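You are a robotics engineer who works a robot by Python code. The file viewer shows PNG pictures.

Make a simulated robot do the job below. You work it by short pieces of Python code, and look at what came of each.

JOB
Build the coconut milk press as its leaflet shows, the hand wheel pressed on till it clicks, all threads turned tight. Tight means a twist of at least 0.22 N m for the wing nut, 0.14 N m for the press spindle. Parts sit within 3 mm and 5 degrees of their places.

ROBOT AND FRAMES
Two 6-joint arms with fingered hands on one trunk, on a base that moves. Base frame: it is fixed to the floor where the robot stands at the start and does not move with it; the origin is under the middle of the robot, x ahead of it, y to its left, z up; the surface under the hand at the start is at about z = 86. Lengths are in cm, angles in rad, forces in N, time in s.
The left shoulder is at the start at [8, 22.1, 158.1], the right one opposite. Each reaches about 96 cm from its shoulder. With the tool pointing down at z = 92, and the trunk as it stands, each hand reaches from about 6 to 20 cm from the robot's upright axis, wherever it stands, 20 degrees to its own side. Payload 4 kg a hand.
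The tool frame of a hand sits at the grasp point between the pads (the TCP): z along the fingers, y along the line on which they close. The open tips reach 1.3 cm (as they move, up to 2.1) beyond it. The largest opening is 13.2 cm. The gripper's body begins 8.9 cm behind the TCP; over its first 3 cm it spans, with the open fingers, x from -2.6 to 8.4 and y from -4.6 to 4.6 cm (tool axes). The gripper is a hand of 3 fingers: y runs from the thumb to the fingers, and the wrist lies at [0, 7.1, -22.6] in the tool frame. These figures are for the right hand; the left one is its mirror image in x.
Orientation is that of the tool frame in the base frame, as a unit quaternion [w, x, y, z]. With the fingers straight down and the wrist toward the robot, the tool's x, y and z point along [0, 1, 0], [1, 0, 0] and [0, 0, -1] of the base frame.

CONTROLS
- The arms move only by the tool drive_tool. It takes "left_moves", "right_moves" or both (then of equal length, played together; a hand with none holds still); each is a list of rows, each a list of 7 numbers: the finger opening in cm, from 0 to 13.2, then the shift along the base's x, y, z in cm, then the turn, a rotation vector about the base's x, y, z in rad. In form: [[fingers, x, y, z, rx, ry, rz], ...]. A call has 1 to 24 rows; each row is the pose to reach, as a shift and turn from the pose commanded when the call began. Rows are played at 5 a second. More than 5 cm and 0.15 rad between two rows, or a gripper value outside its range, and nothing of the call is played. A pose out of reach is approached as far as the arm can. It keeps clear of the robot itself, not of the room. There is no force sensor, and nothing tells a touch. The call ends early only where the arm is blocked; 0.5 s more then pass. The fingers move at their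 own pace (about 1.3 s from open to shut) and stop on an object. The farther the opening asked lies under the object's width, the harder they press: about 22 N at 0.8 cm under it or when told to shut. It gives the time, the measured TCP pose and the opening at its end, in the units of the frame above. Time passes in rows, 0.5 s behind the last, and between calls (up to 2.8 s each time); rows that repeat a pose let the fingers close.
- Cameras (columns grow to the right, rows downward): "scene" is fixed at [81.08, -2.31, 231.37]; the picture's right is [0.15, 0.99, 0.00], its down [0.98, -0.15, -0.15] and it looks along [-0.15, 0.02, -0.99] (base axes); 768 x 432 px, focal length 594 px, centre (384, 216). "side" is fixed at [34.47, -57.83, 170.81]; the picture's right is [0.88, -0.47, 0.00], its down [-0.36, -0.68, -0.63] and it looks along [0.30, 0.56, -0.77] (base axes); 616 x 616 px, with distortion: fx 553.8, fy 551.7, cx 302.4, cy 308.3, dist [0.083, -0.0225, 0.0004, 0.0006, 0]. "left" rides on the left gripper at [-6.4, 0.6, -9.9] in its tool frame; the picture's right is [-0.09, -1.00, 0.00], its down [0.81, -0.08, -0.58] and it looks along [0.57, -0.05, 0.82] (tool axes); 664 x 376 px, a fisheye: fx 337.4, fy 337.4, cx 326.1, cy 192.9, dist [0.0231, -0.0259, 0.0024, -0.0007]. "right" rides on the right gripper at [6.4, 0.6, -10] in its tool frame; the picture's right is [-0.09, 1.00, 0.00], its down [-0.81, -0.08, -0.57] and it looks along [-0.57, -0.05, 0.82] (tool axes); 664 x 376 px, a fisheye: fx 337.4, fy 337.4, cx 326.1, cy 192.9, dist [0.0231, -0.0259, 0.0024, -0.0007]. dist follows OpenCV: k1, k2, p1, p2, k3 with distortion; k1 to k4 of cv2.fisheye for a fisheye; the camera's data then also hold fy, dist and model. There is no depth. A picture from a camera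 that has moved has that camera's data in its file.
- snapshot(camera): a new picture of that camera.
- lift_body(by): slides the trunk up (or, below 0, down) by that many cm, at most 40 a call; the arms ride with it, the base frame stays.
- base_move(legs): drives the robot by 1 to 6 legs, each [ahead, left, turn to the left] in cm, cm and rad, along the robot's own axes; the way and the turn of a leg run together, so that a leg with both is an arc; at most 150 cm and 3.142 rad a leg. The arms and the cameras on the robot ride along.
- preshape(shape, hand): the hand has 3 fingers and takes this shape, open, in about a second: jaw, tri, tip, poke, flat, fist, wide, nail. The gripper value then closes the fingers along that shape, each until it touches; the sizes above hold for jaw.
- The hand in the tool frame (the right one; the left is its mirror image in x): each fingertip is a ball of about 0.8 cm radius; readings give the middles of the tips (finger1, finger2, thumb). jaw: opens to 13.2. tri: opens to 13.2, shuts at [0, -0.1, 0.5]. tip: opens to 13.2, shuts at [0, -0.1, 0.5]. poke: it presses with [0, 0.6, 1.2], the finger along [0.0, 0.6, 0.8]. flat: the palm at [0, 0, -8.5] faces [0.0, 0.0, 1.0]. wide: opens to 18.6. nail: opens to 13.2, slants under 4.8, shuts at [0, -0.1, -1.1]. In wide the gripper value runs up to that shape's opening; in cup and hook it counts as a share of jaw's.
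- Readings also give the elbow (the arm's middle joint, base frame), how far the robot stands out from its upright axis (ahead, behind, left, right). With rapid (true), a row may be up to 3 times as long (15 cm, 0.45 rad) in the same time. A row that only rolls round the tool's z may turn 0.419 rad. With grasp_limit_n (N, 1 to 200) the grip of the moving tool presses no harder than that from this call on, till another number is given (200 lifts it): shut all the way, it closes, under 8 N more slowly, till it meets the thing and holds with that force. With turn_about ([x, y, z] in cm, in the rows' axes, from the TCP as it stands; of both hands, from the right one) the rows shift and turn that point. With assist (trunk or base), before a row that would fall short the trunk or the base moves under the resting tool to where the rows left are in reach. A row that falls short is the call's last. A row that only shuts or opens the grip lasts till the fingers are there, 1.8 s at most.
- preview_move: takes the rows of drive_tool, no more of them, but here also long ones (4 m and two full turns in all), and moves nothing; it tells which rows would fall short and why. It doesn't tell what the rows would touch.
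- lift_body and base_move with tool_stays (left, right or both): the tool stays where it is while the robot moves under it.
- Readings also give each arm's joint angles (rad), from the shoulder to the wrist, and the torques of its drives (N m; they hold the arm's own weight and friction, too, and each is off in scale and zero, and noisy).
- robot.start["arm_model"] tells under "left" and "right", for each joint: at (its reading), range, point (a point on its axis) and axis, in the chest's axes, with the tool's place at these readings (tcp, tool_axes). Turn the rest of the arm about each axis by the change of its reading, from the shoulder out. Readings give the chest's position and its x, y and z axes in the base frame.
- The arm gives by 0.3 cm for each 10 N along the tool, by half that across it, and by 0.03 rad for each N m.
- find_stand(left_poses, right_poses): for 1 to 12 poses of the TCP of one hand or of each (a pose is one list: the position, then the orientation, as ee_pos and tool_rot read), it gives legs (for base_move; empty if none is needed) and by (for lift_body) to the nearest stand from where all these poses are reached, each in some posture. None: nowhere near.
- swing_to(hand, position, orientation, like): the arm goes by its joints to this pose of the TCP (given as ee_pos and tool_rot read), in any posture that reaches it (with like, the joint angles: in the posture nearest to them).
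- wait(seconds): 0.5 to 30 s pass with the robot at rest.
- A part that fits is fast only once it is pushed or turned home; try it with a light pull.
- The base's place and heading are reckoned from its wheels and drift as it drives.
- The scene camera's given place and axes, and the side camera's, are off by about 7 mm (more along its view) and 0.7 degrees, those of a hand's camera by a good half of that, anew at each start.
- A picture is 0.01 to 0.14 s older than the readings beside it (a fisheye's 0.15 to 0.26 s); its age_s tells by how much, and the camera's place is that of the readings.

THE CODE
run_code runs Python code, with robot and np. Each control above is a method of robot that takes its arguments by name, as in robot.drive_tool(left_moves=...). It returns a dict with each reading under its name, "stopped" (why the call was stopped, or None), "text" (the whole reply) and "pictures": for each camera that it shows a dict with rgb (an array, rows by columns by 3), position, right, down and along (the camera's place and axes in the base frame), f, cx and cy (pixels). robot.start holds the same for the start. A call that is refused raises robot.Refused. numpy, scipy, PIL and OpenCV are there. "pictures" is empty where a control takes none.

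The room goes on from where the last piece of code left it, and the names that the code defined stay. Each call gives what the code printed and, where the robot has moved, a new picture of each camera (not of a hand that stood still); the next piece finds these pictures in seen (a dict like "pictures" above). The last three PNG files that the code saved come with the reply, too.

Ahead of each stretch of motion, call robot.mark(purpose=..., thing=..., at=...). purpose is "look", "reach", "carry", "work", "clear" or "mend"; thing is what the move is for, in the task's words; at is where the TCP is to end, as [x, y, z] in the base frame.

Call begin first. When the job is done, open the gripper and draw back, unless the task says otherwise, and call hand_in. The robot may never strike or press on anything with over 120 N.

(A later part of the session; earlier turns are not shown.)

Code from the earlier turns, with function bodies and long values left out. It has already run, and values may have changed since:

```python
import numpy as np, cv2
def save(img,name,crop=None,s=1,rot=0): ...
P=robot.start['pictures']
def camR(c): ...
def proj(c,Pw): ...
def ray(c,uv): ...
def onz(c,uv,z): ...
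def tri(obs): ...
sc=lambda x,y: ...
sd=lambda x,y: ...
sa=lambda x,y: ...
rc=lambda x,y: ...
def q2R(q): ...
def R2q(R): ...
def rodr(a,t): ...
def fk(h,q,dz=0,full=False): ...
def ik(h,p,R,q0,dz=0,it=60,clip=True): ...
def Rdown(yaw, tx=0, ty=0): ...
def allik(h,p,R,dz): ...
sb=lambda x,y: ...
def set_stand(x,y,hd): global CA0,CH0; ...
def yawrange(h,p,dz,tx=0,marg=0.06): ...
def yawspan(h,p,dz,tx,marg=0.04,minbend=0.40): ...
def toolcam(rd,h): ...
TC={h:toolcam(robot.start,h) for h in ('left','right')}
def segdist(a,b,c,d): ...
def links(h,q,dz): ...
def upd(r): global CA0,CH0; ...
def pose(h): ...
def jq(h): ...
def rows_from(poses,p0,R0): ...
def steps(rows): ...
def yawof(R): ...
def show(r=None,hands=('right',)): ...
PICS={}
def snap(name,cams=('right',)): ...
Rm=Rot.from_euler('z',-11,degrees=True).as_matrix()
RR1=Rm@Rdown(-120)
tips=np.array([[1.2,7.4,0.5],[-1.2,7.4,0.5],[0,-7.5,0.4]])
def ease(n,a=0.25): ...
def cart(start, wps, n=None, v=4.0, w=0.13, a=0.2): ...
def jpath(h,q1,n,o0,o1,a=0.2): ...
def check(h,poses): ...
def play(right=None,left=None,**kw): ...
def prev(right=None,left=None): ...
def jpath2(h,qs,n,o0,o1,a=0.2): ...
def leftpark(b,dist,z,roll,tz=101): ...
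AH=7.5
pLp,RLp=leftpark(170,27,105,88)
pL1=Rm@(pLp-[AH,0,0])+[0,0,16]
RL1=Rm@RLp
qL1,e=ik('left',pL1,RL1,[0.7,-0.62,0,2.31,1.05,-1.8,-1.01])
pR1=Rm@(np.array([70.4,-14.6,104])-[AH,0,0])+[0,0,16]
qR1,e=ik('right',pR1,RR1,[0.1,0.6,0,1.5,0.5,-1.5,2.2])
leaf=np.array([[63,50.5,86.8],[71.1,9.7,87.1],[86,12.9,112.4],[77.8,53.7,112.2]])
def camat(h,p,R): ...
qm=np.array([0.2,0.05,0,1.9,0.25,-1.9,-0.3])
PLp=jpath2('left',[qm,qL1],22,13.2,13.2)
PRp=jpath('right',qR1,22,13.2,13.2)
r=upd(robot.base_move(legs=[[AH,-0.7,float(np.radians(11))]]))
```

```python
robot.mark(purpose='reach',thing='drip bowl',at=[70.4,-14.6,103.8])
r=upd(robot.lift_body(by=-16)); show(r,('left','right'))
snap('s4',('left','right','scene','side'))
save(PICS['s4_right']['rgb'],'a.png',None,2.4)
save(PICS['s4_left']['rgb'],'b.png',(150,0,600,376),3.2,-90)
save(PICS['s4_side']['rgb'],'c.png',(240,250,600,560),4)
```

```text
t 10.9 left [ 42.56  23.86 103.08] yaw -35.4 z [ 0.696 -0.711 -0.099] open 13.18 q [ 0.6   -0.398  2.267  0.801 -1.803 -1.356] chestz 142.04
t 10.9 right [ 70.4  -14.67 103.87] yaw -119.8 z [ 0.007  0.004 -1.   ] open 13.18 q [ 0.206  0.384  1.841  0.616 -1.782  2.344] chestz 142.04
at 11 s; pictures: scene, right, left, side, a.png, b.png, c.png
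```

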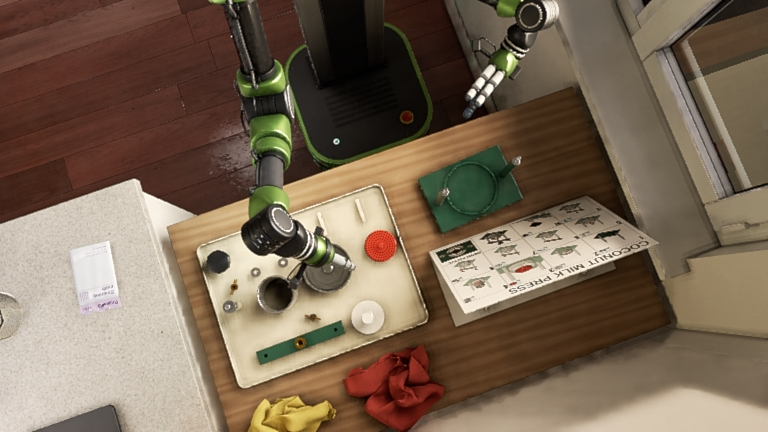

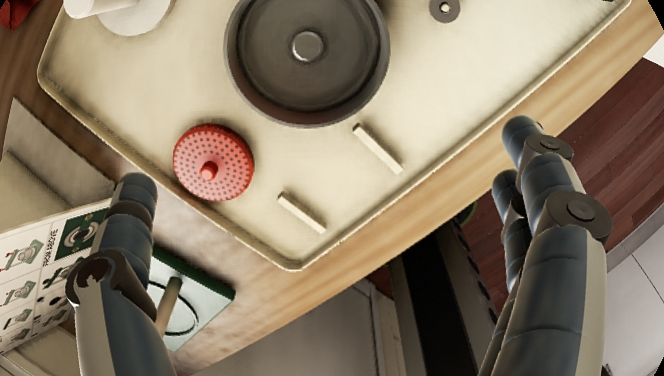

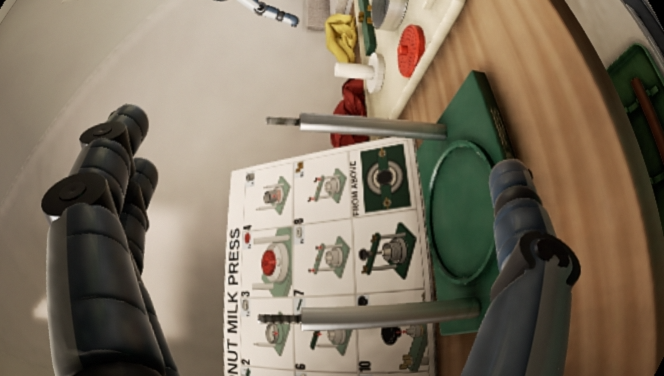

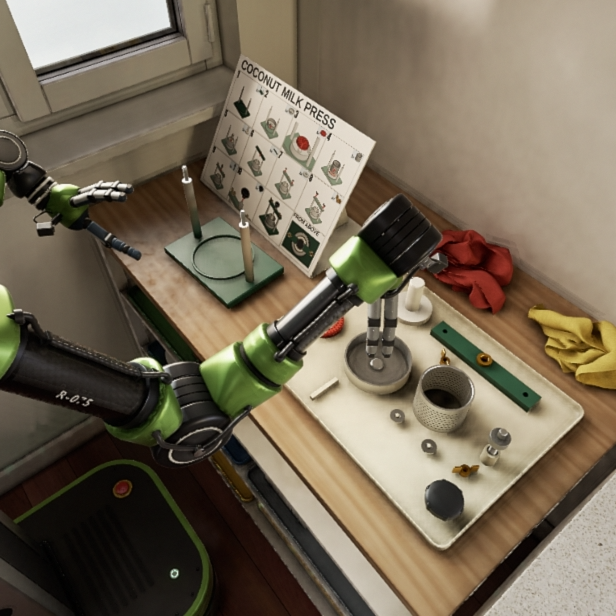

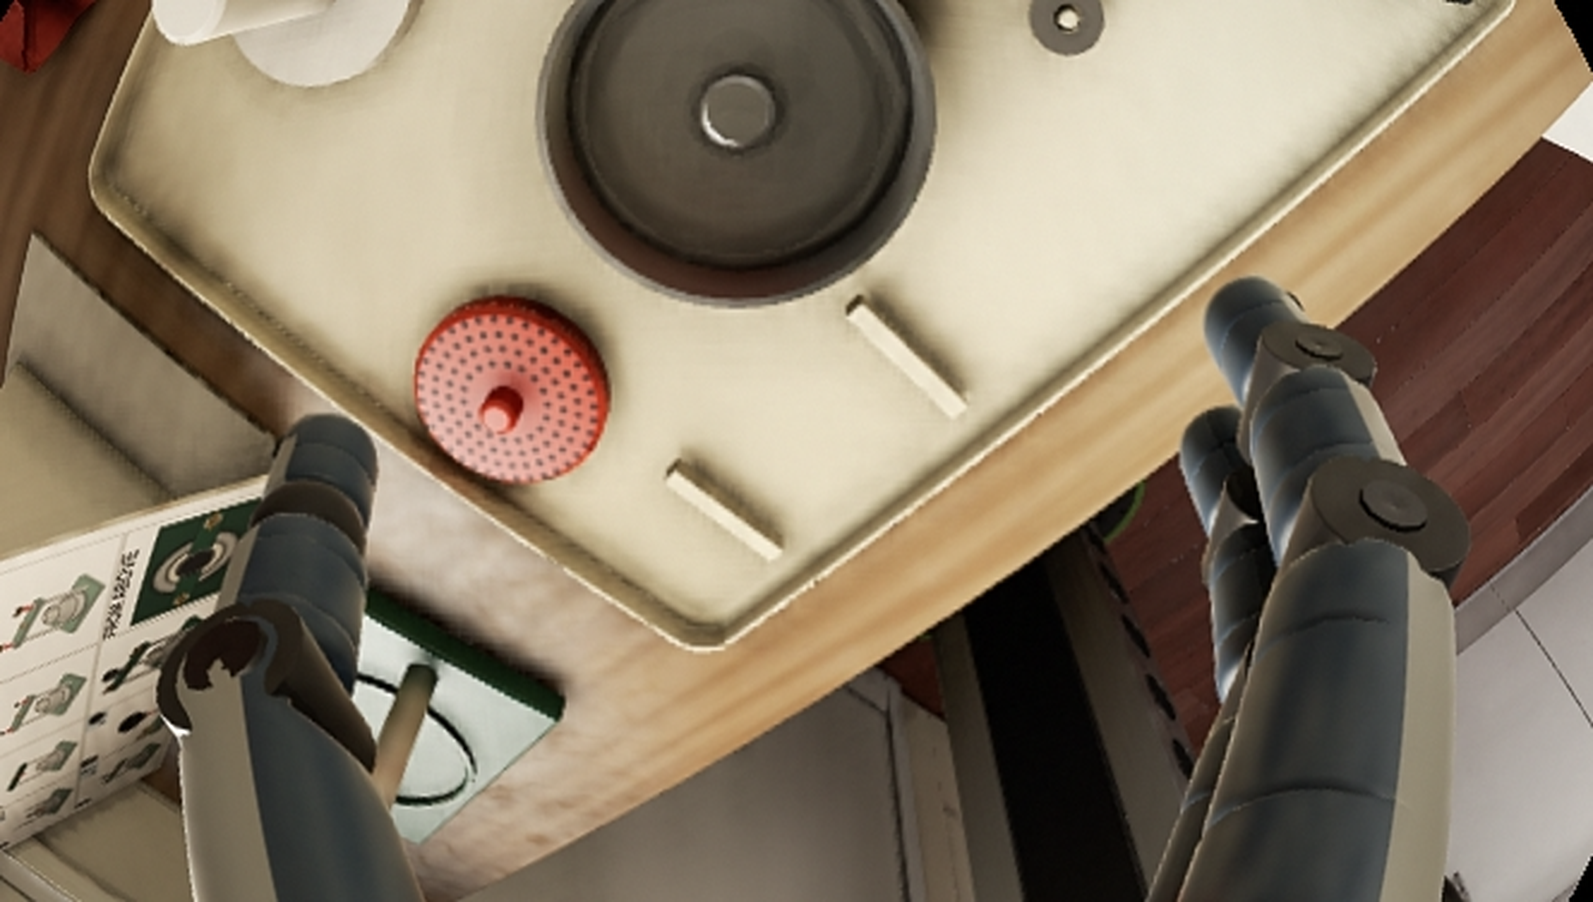

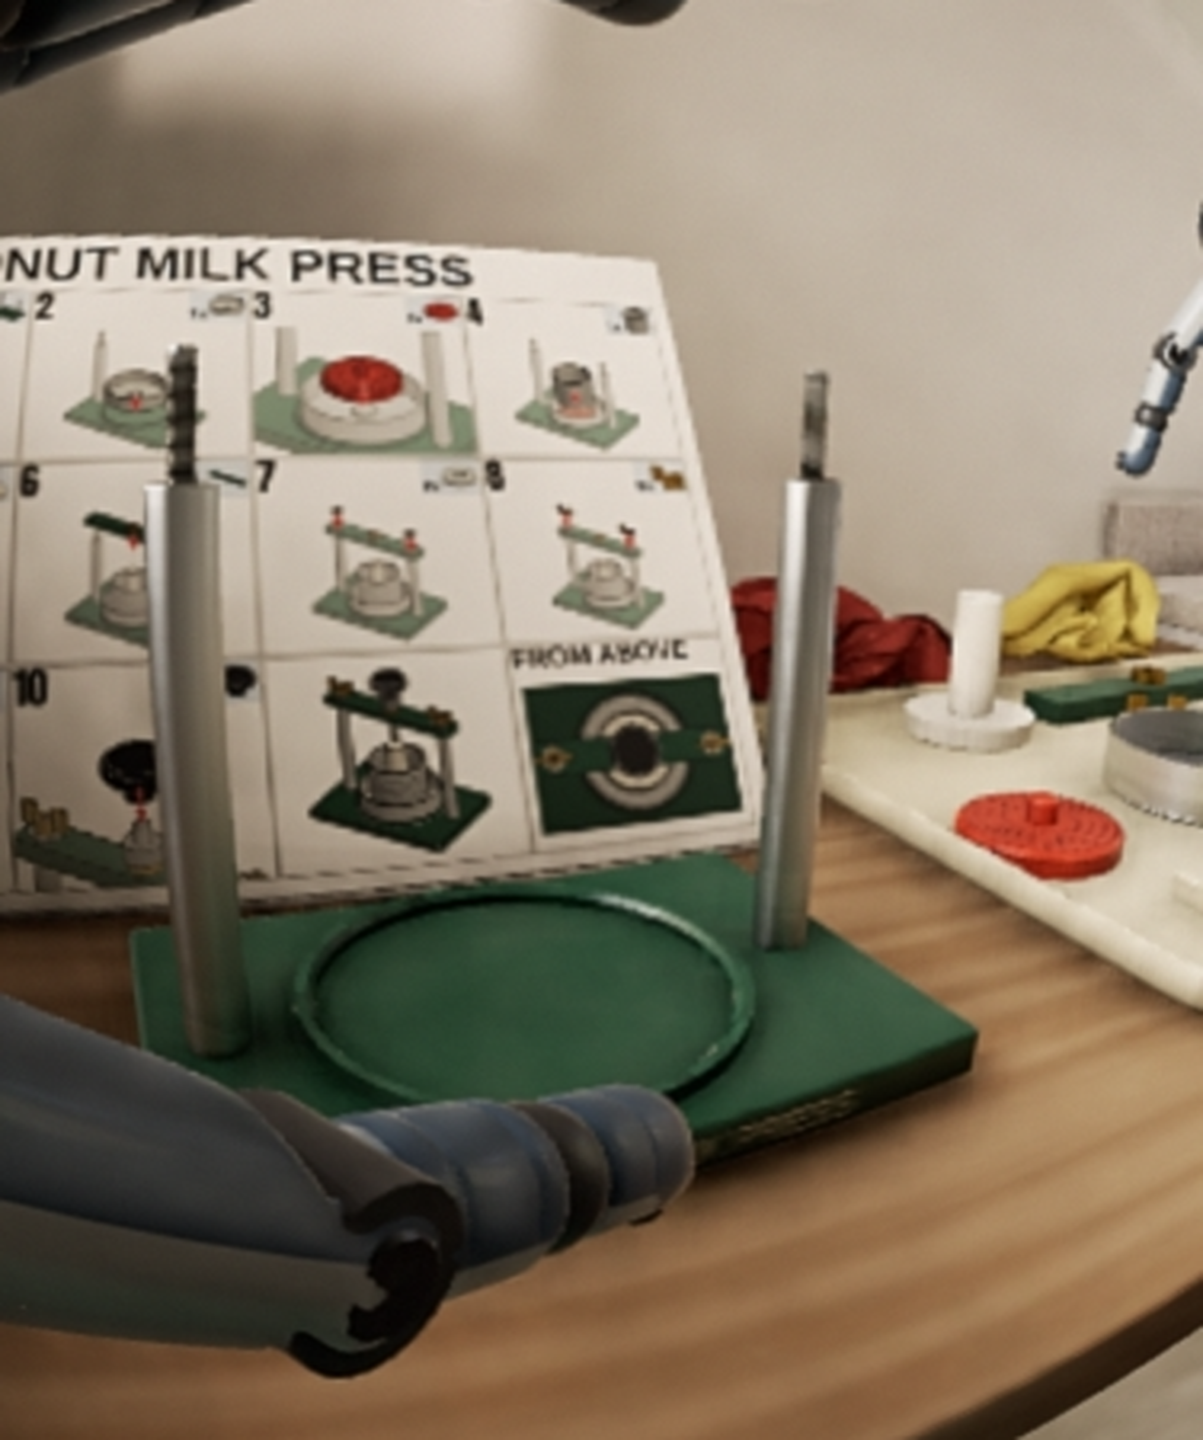

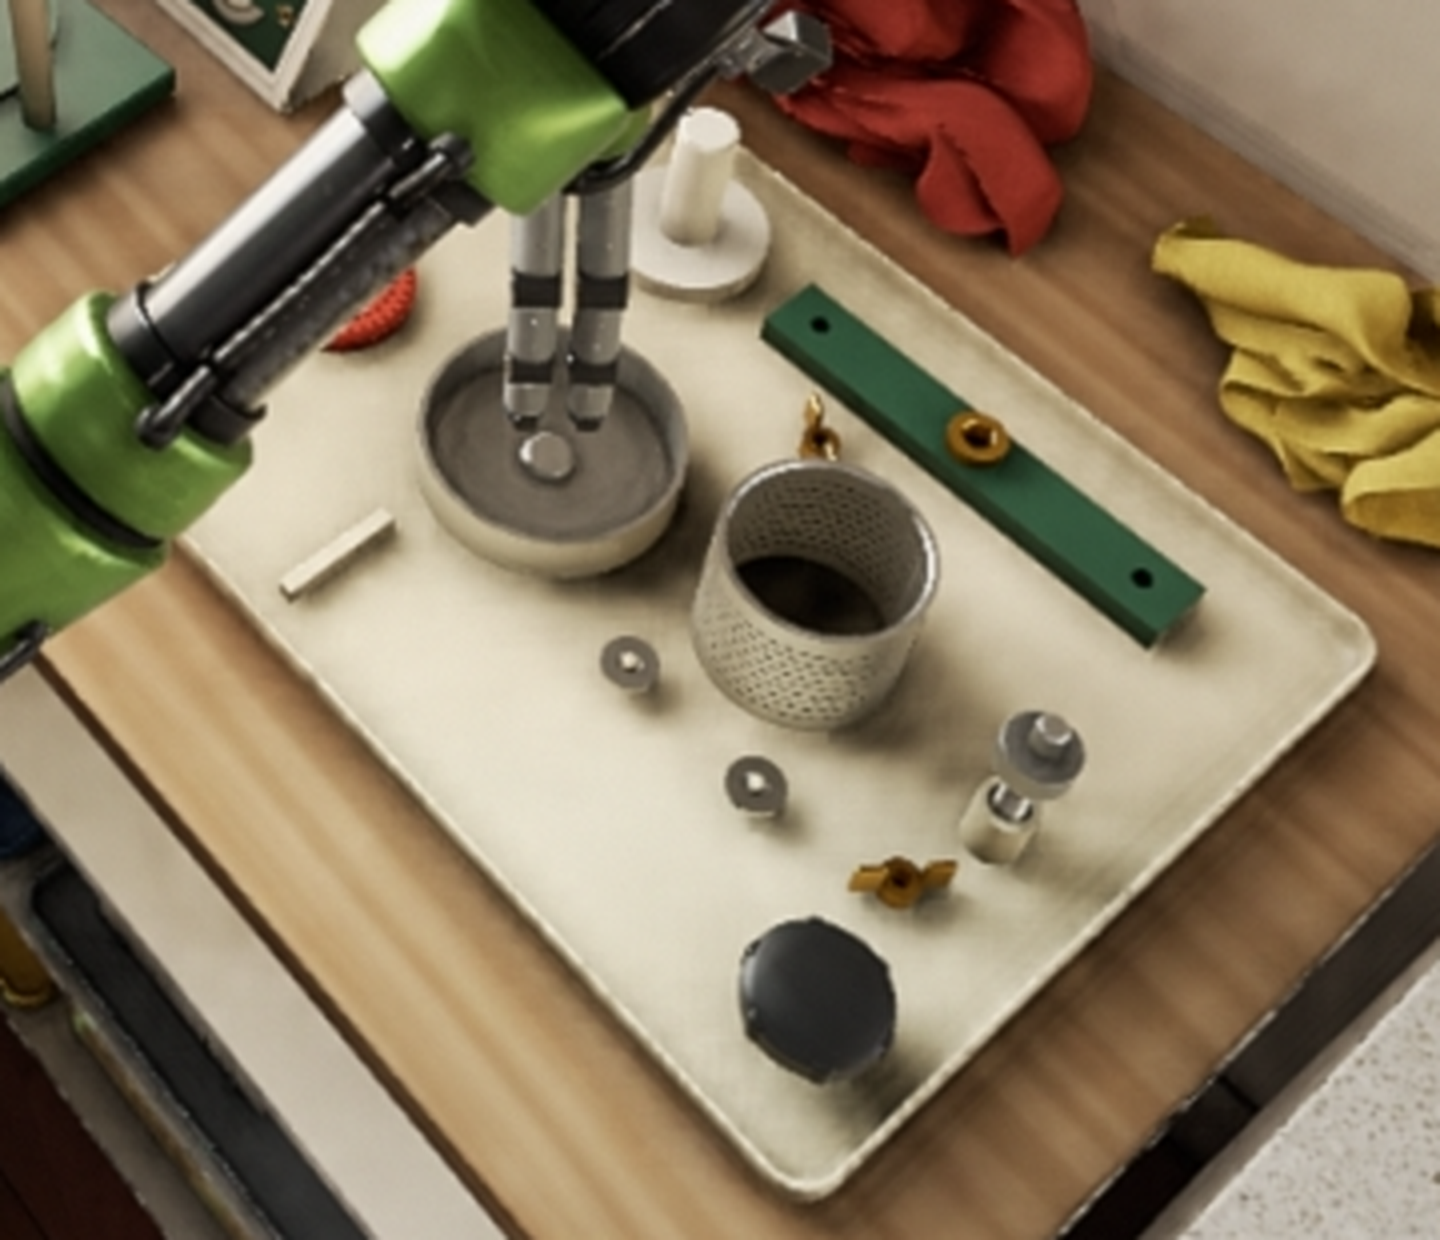

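```python
save(PICS['s3_right']['rgb'],'a.png',(70,0,470,320),4)
save(PICS['s4_scene']['rgb'],'b.png',(400,80,670,330),5)
save(PICS['s4_side']['rgb'],'c.png',(80,40,400,320),5)
```

```text
at 11 s; pictures: a.png, b.png, c.png
```

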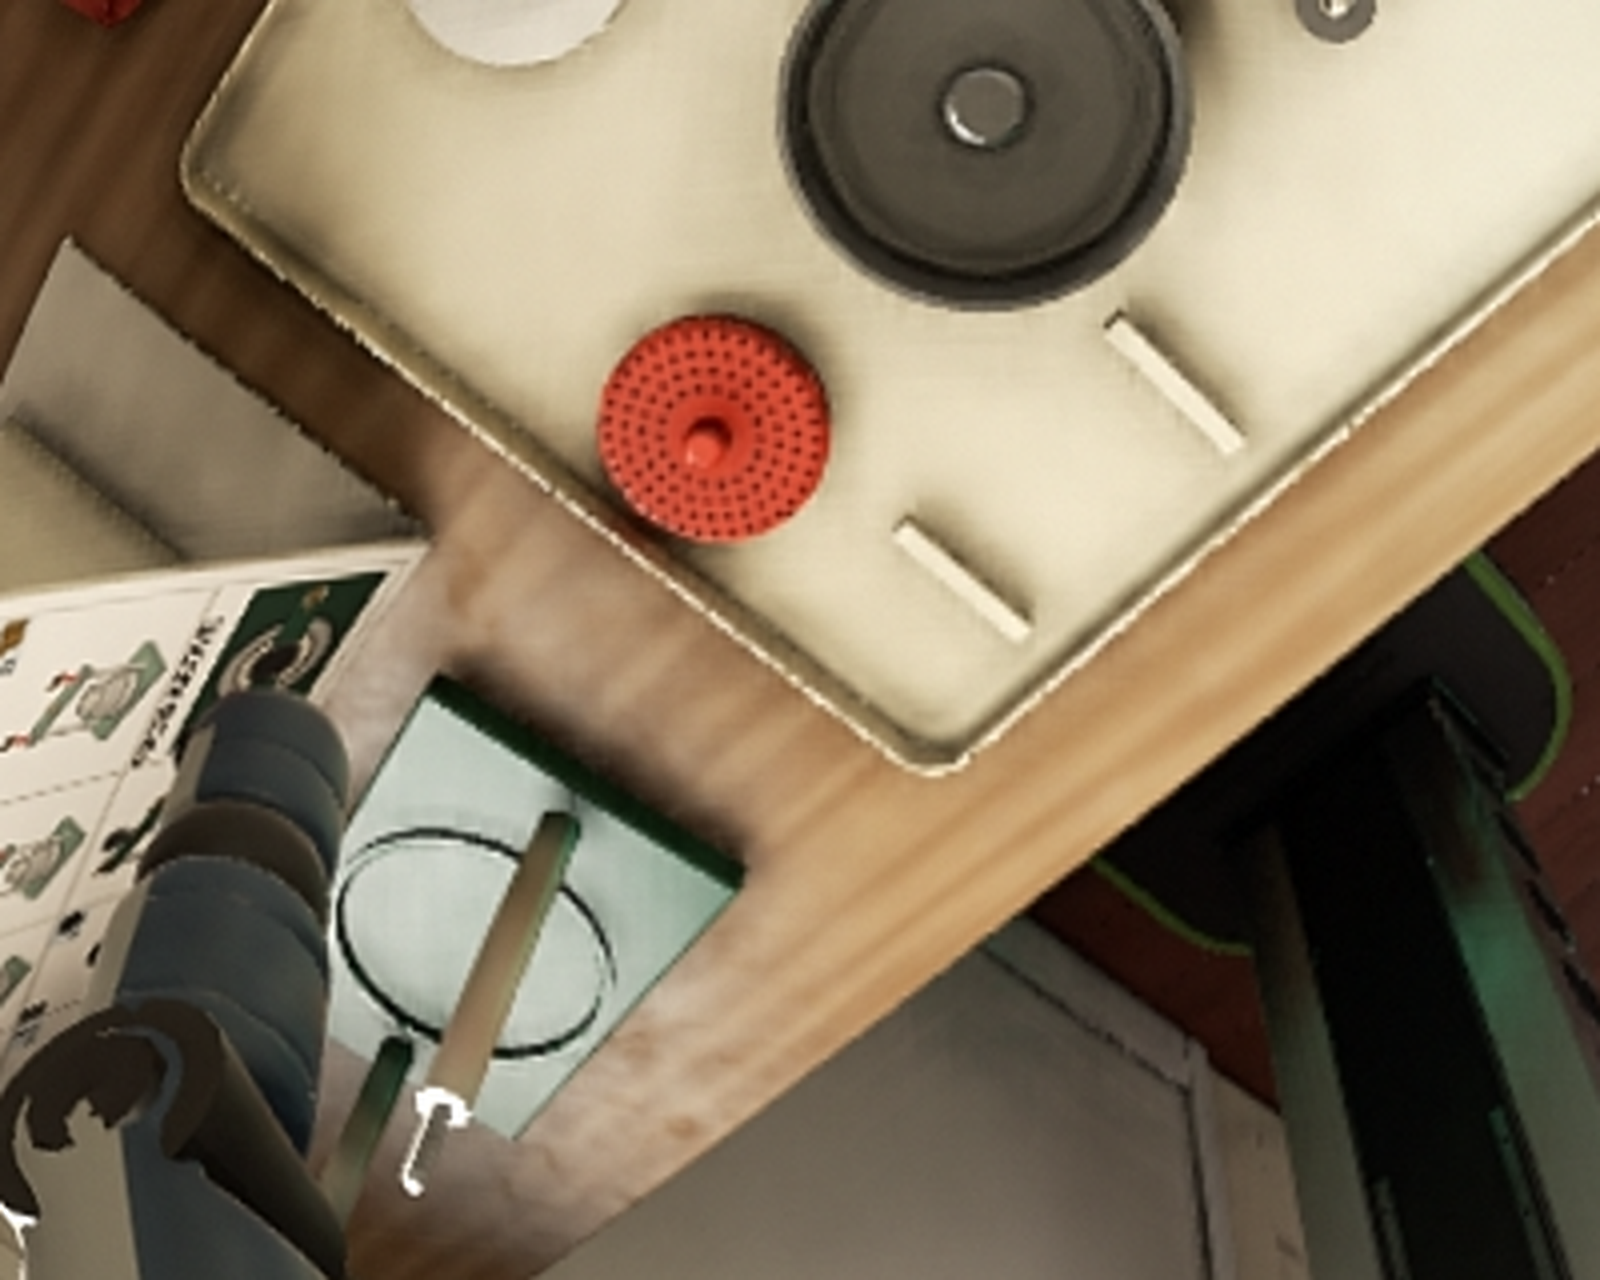

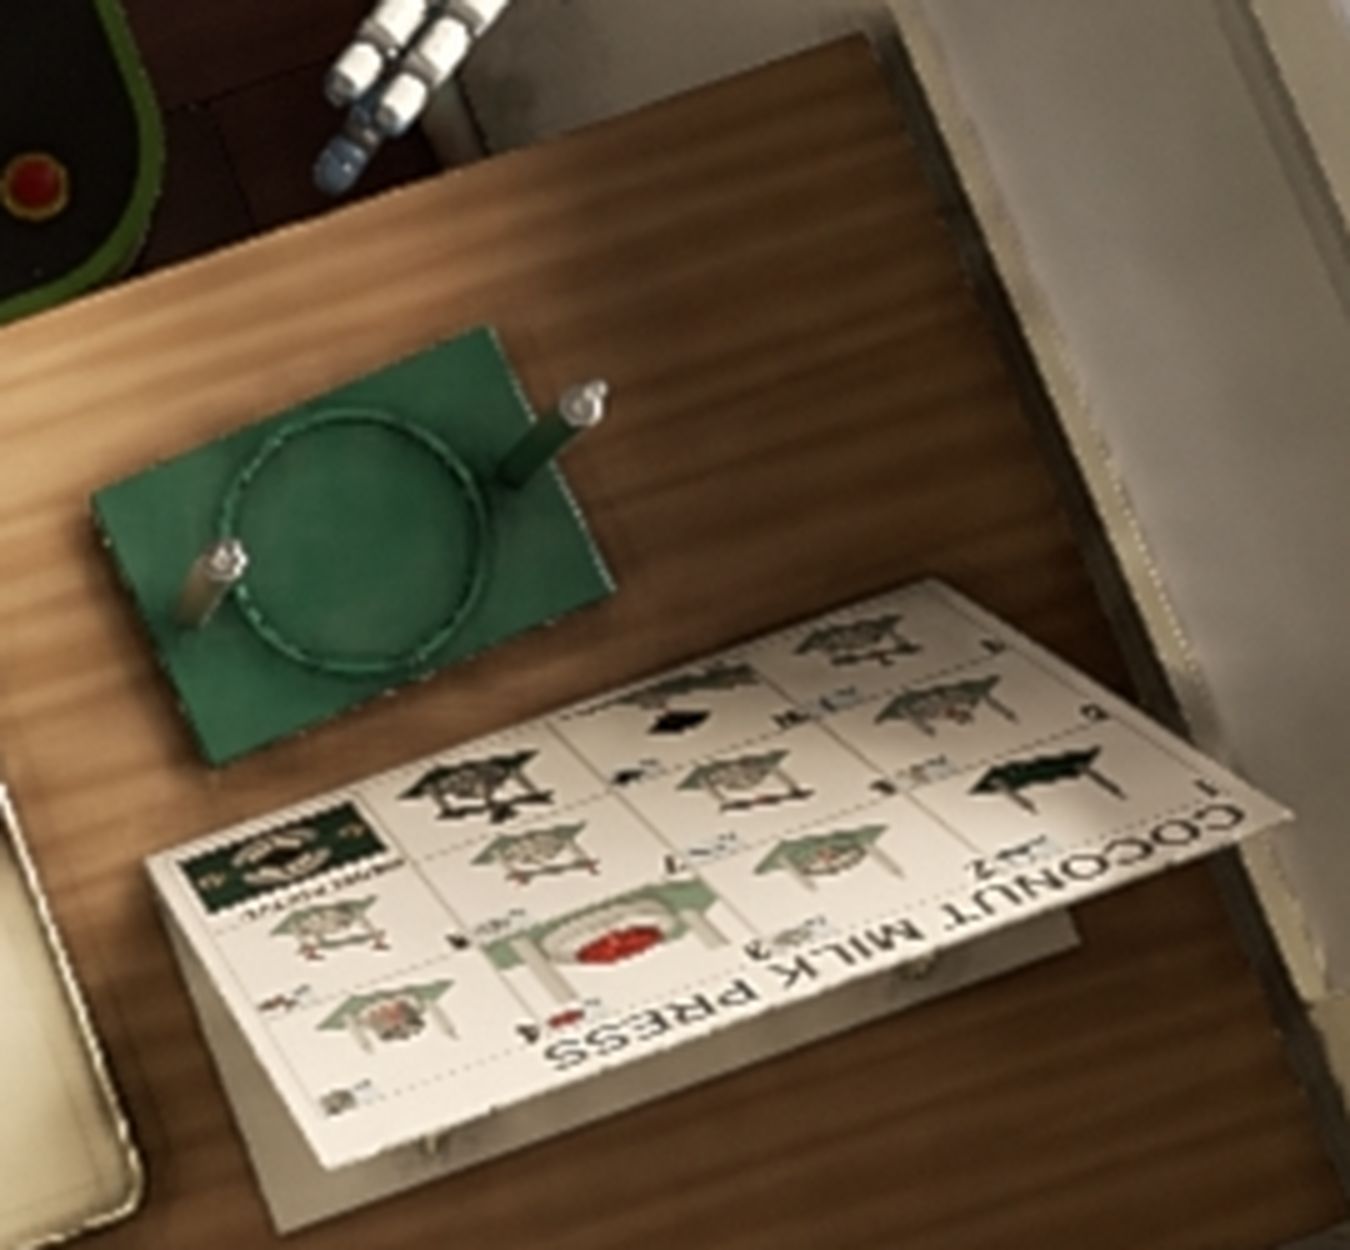

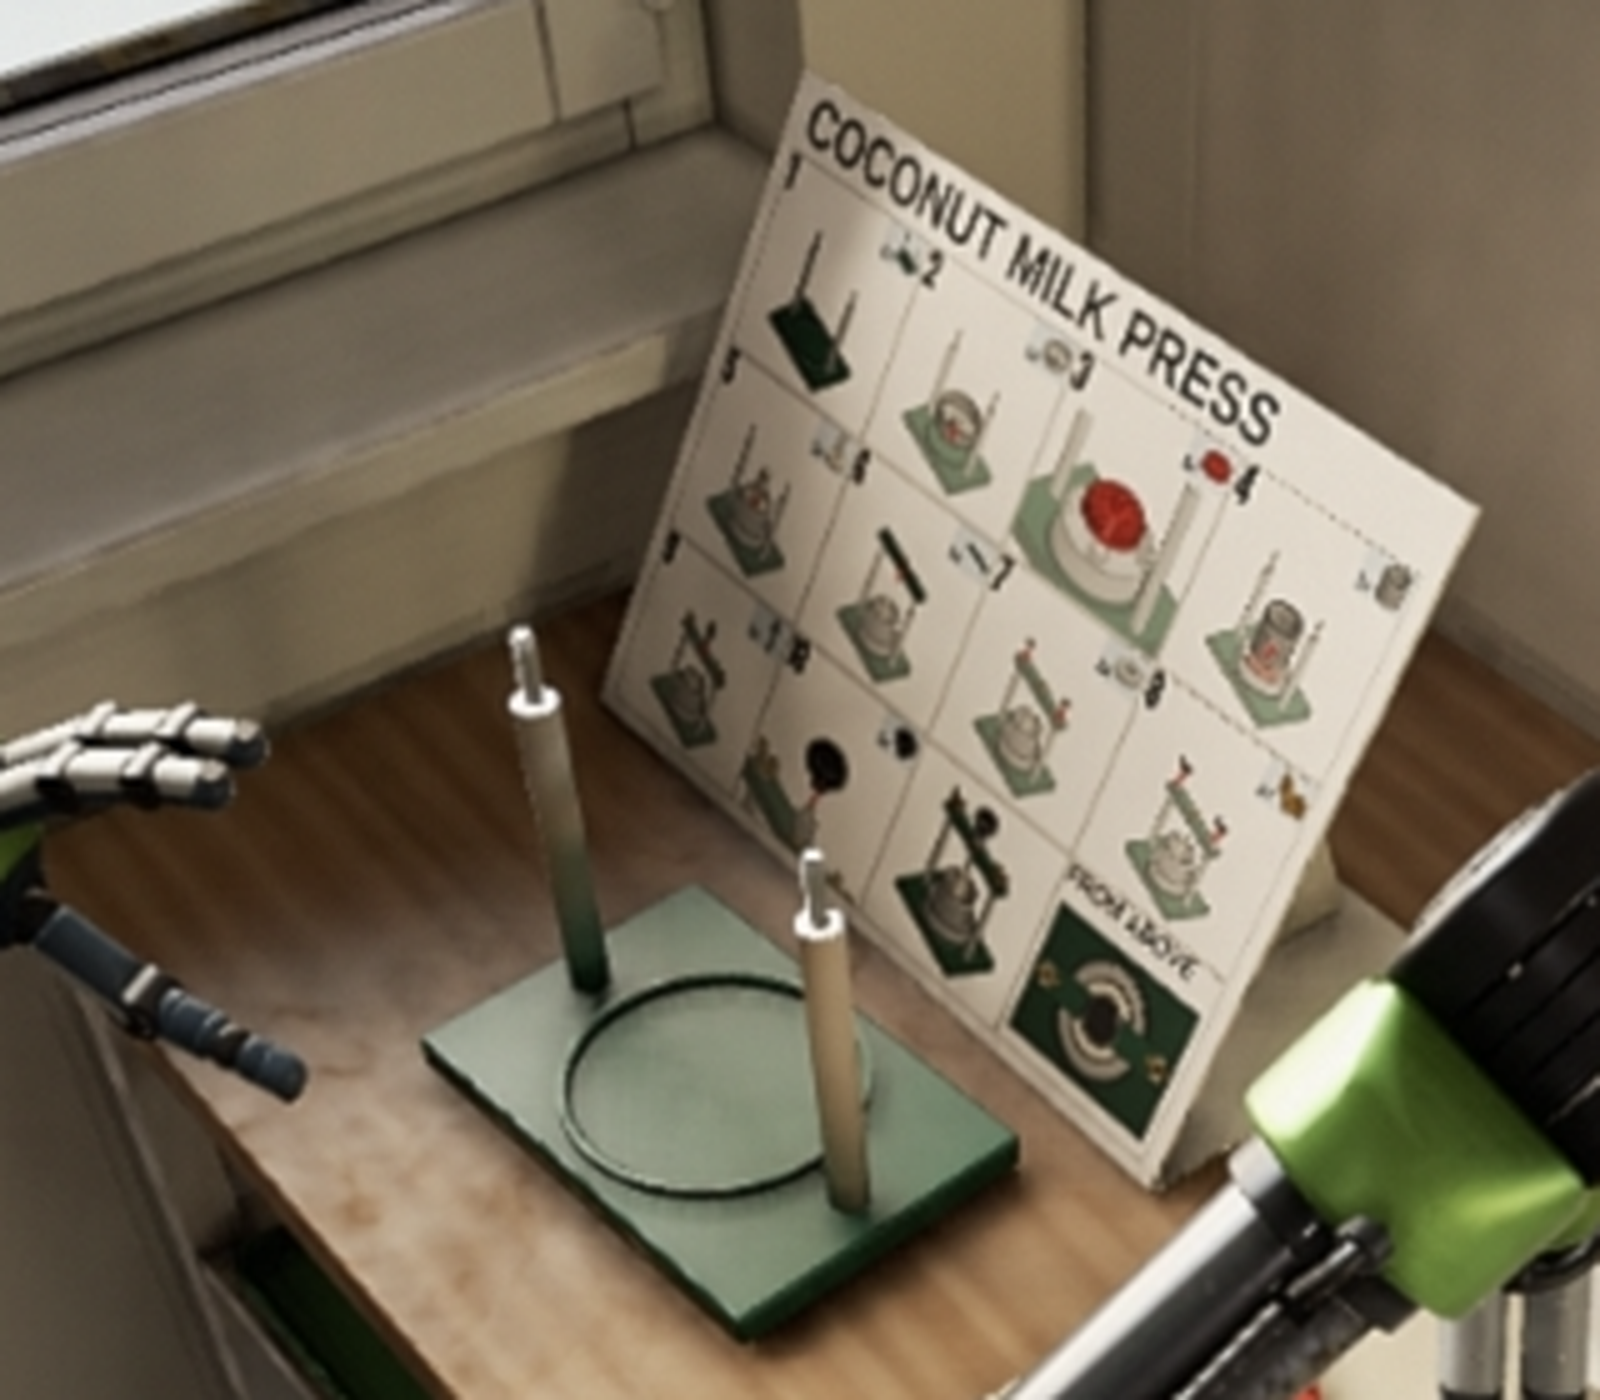

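```python
save(PICS['s3_left']['rgb'],'a.png',(240,0,664,376),3.5)
save(PICS['s4_left']['rgb'],'b.png',(200,0,560,376),3.5)
save(PICS['s1_left']['rgb'],'c.png',(260,0,600,376),3.5)
```

```text
at 11 s; pictures: a.png, b.png, c.png
```

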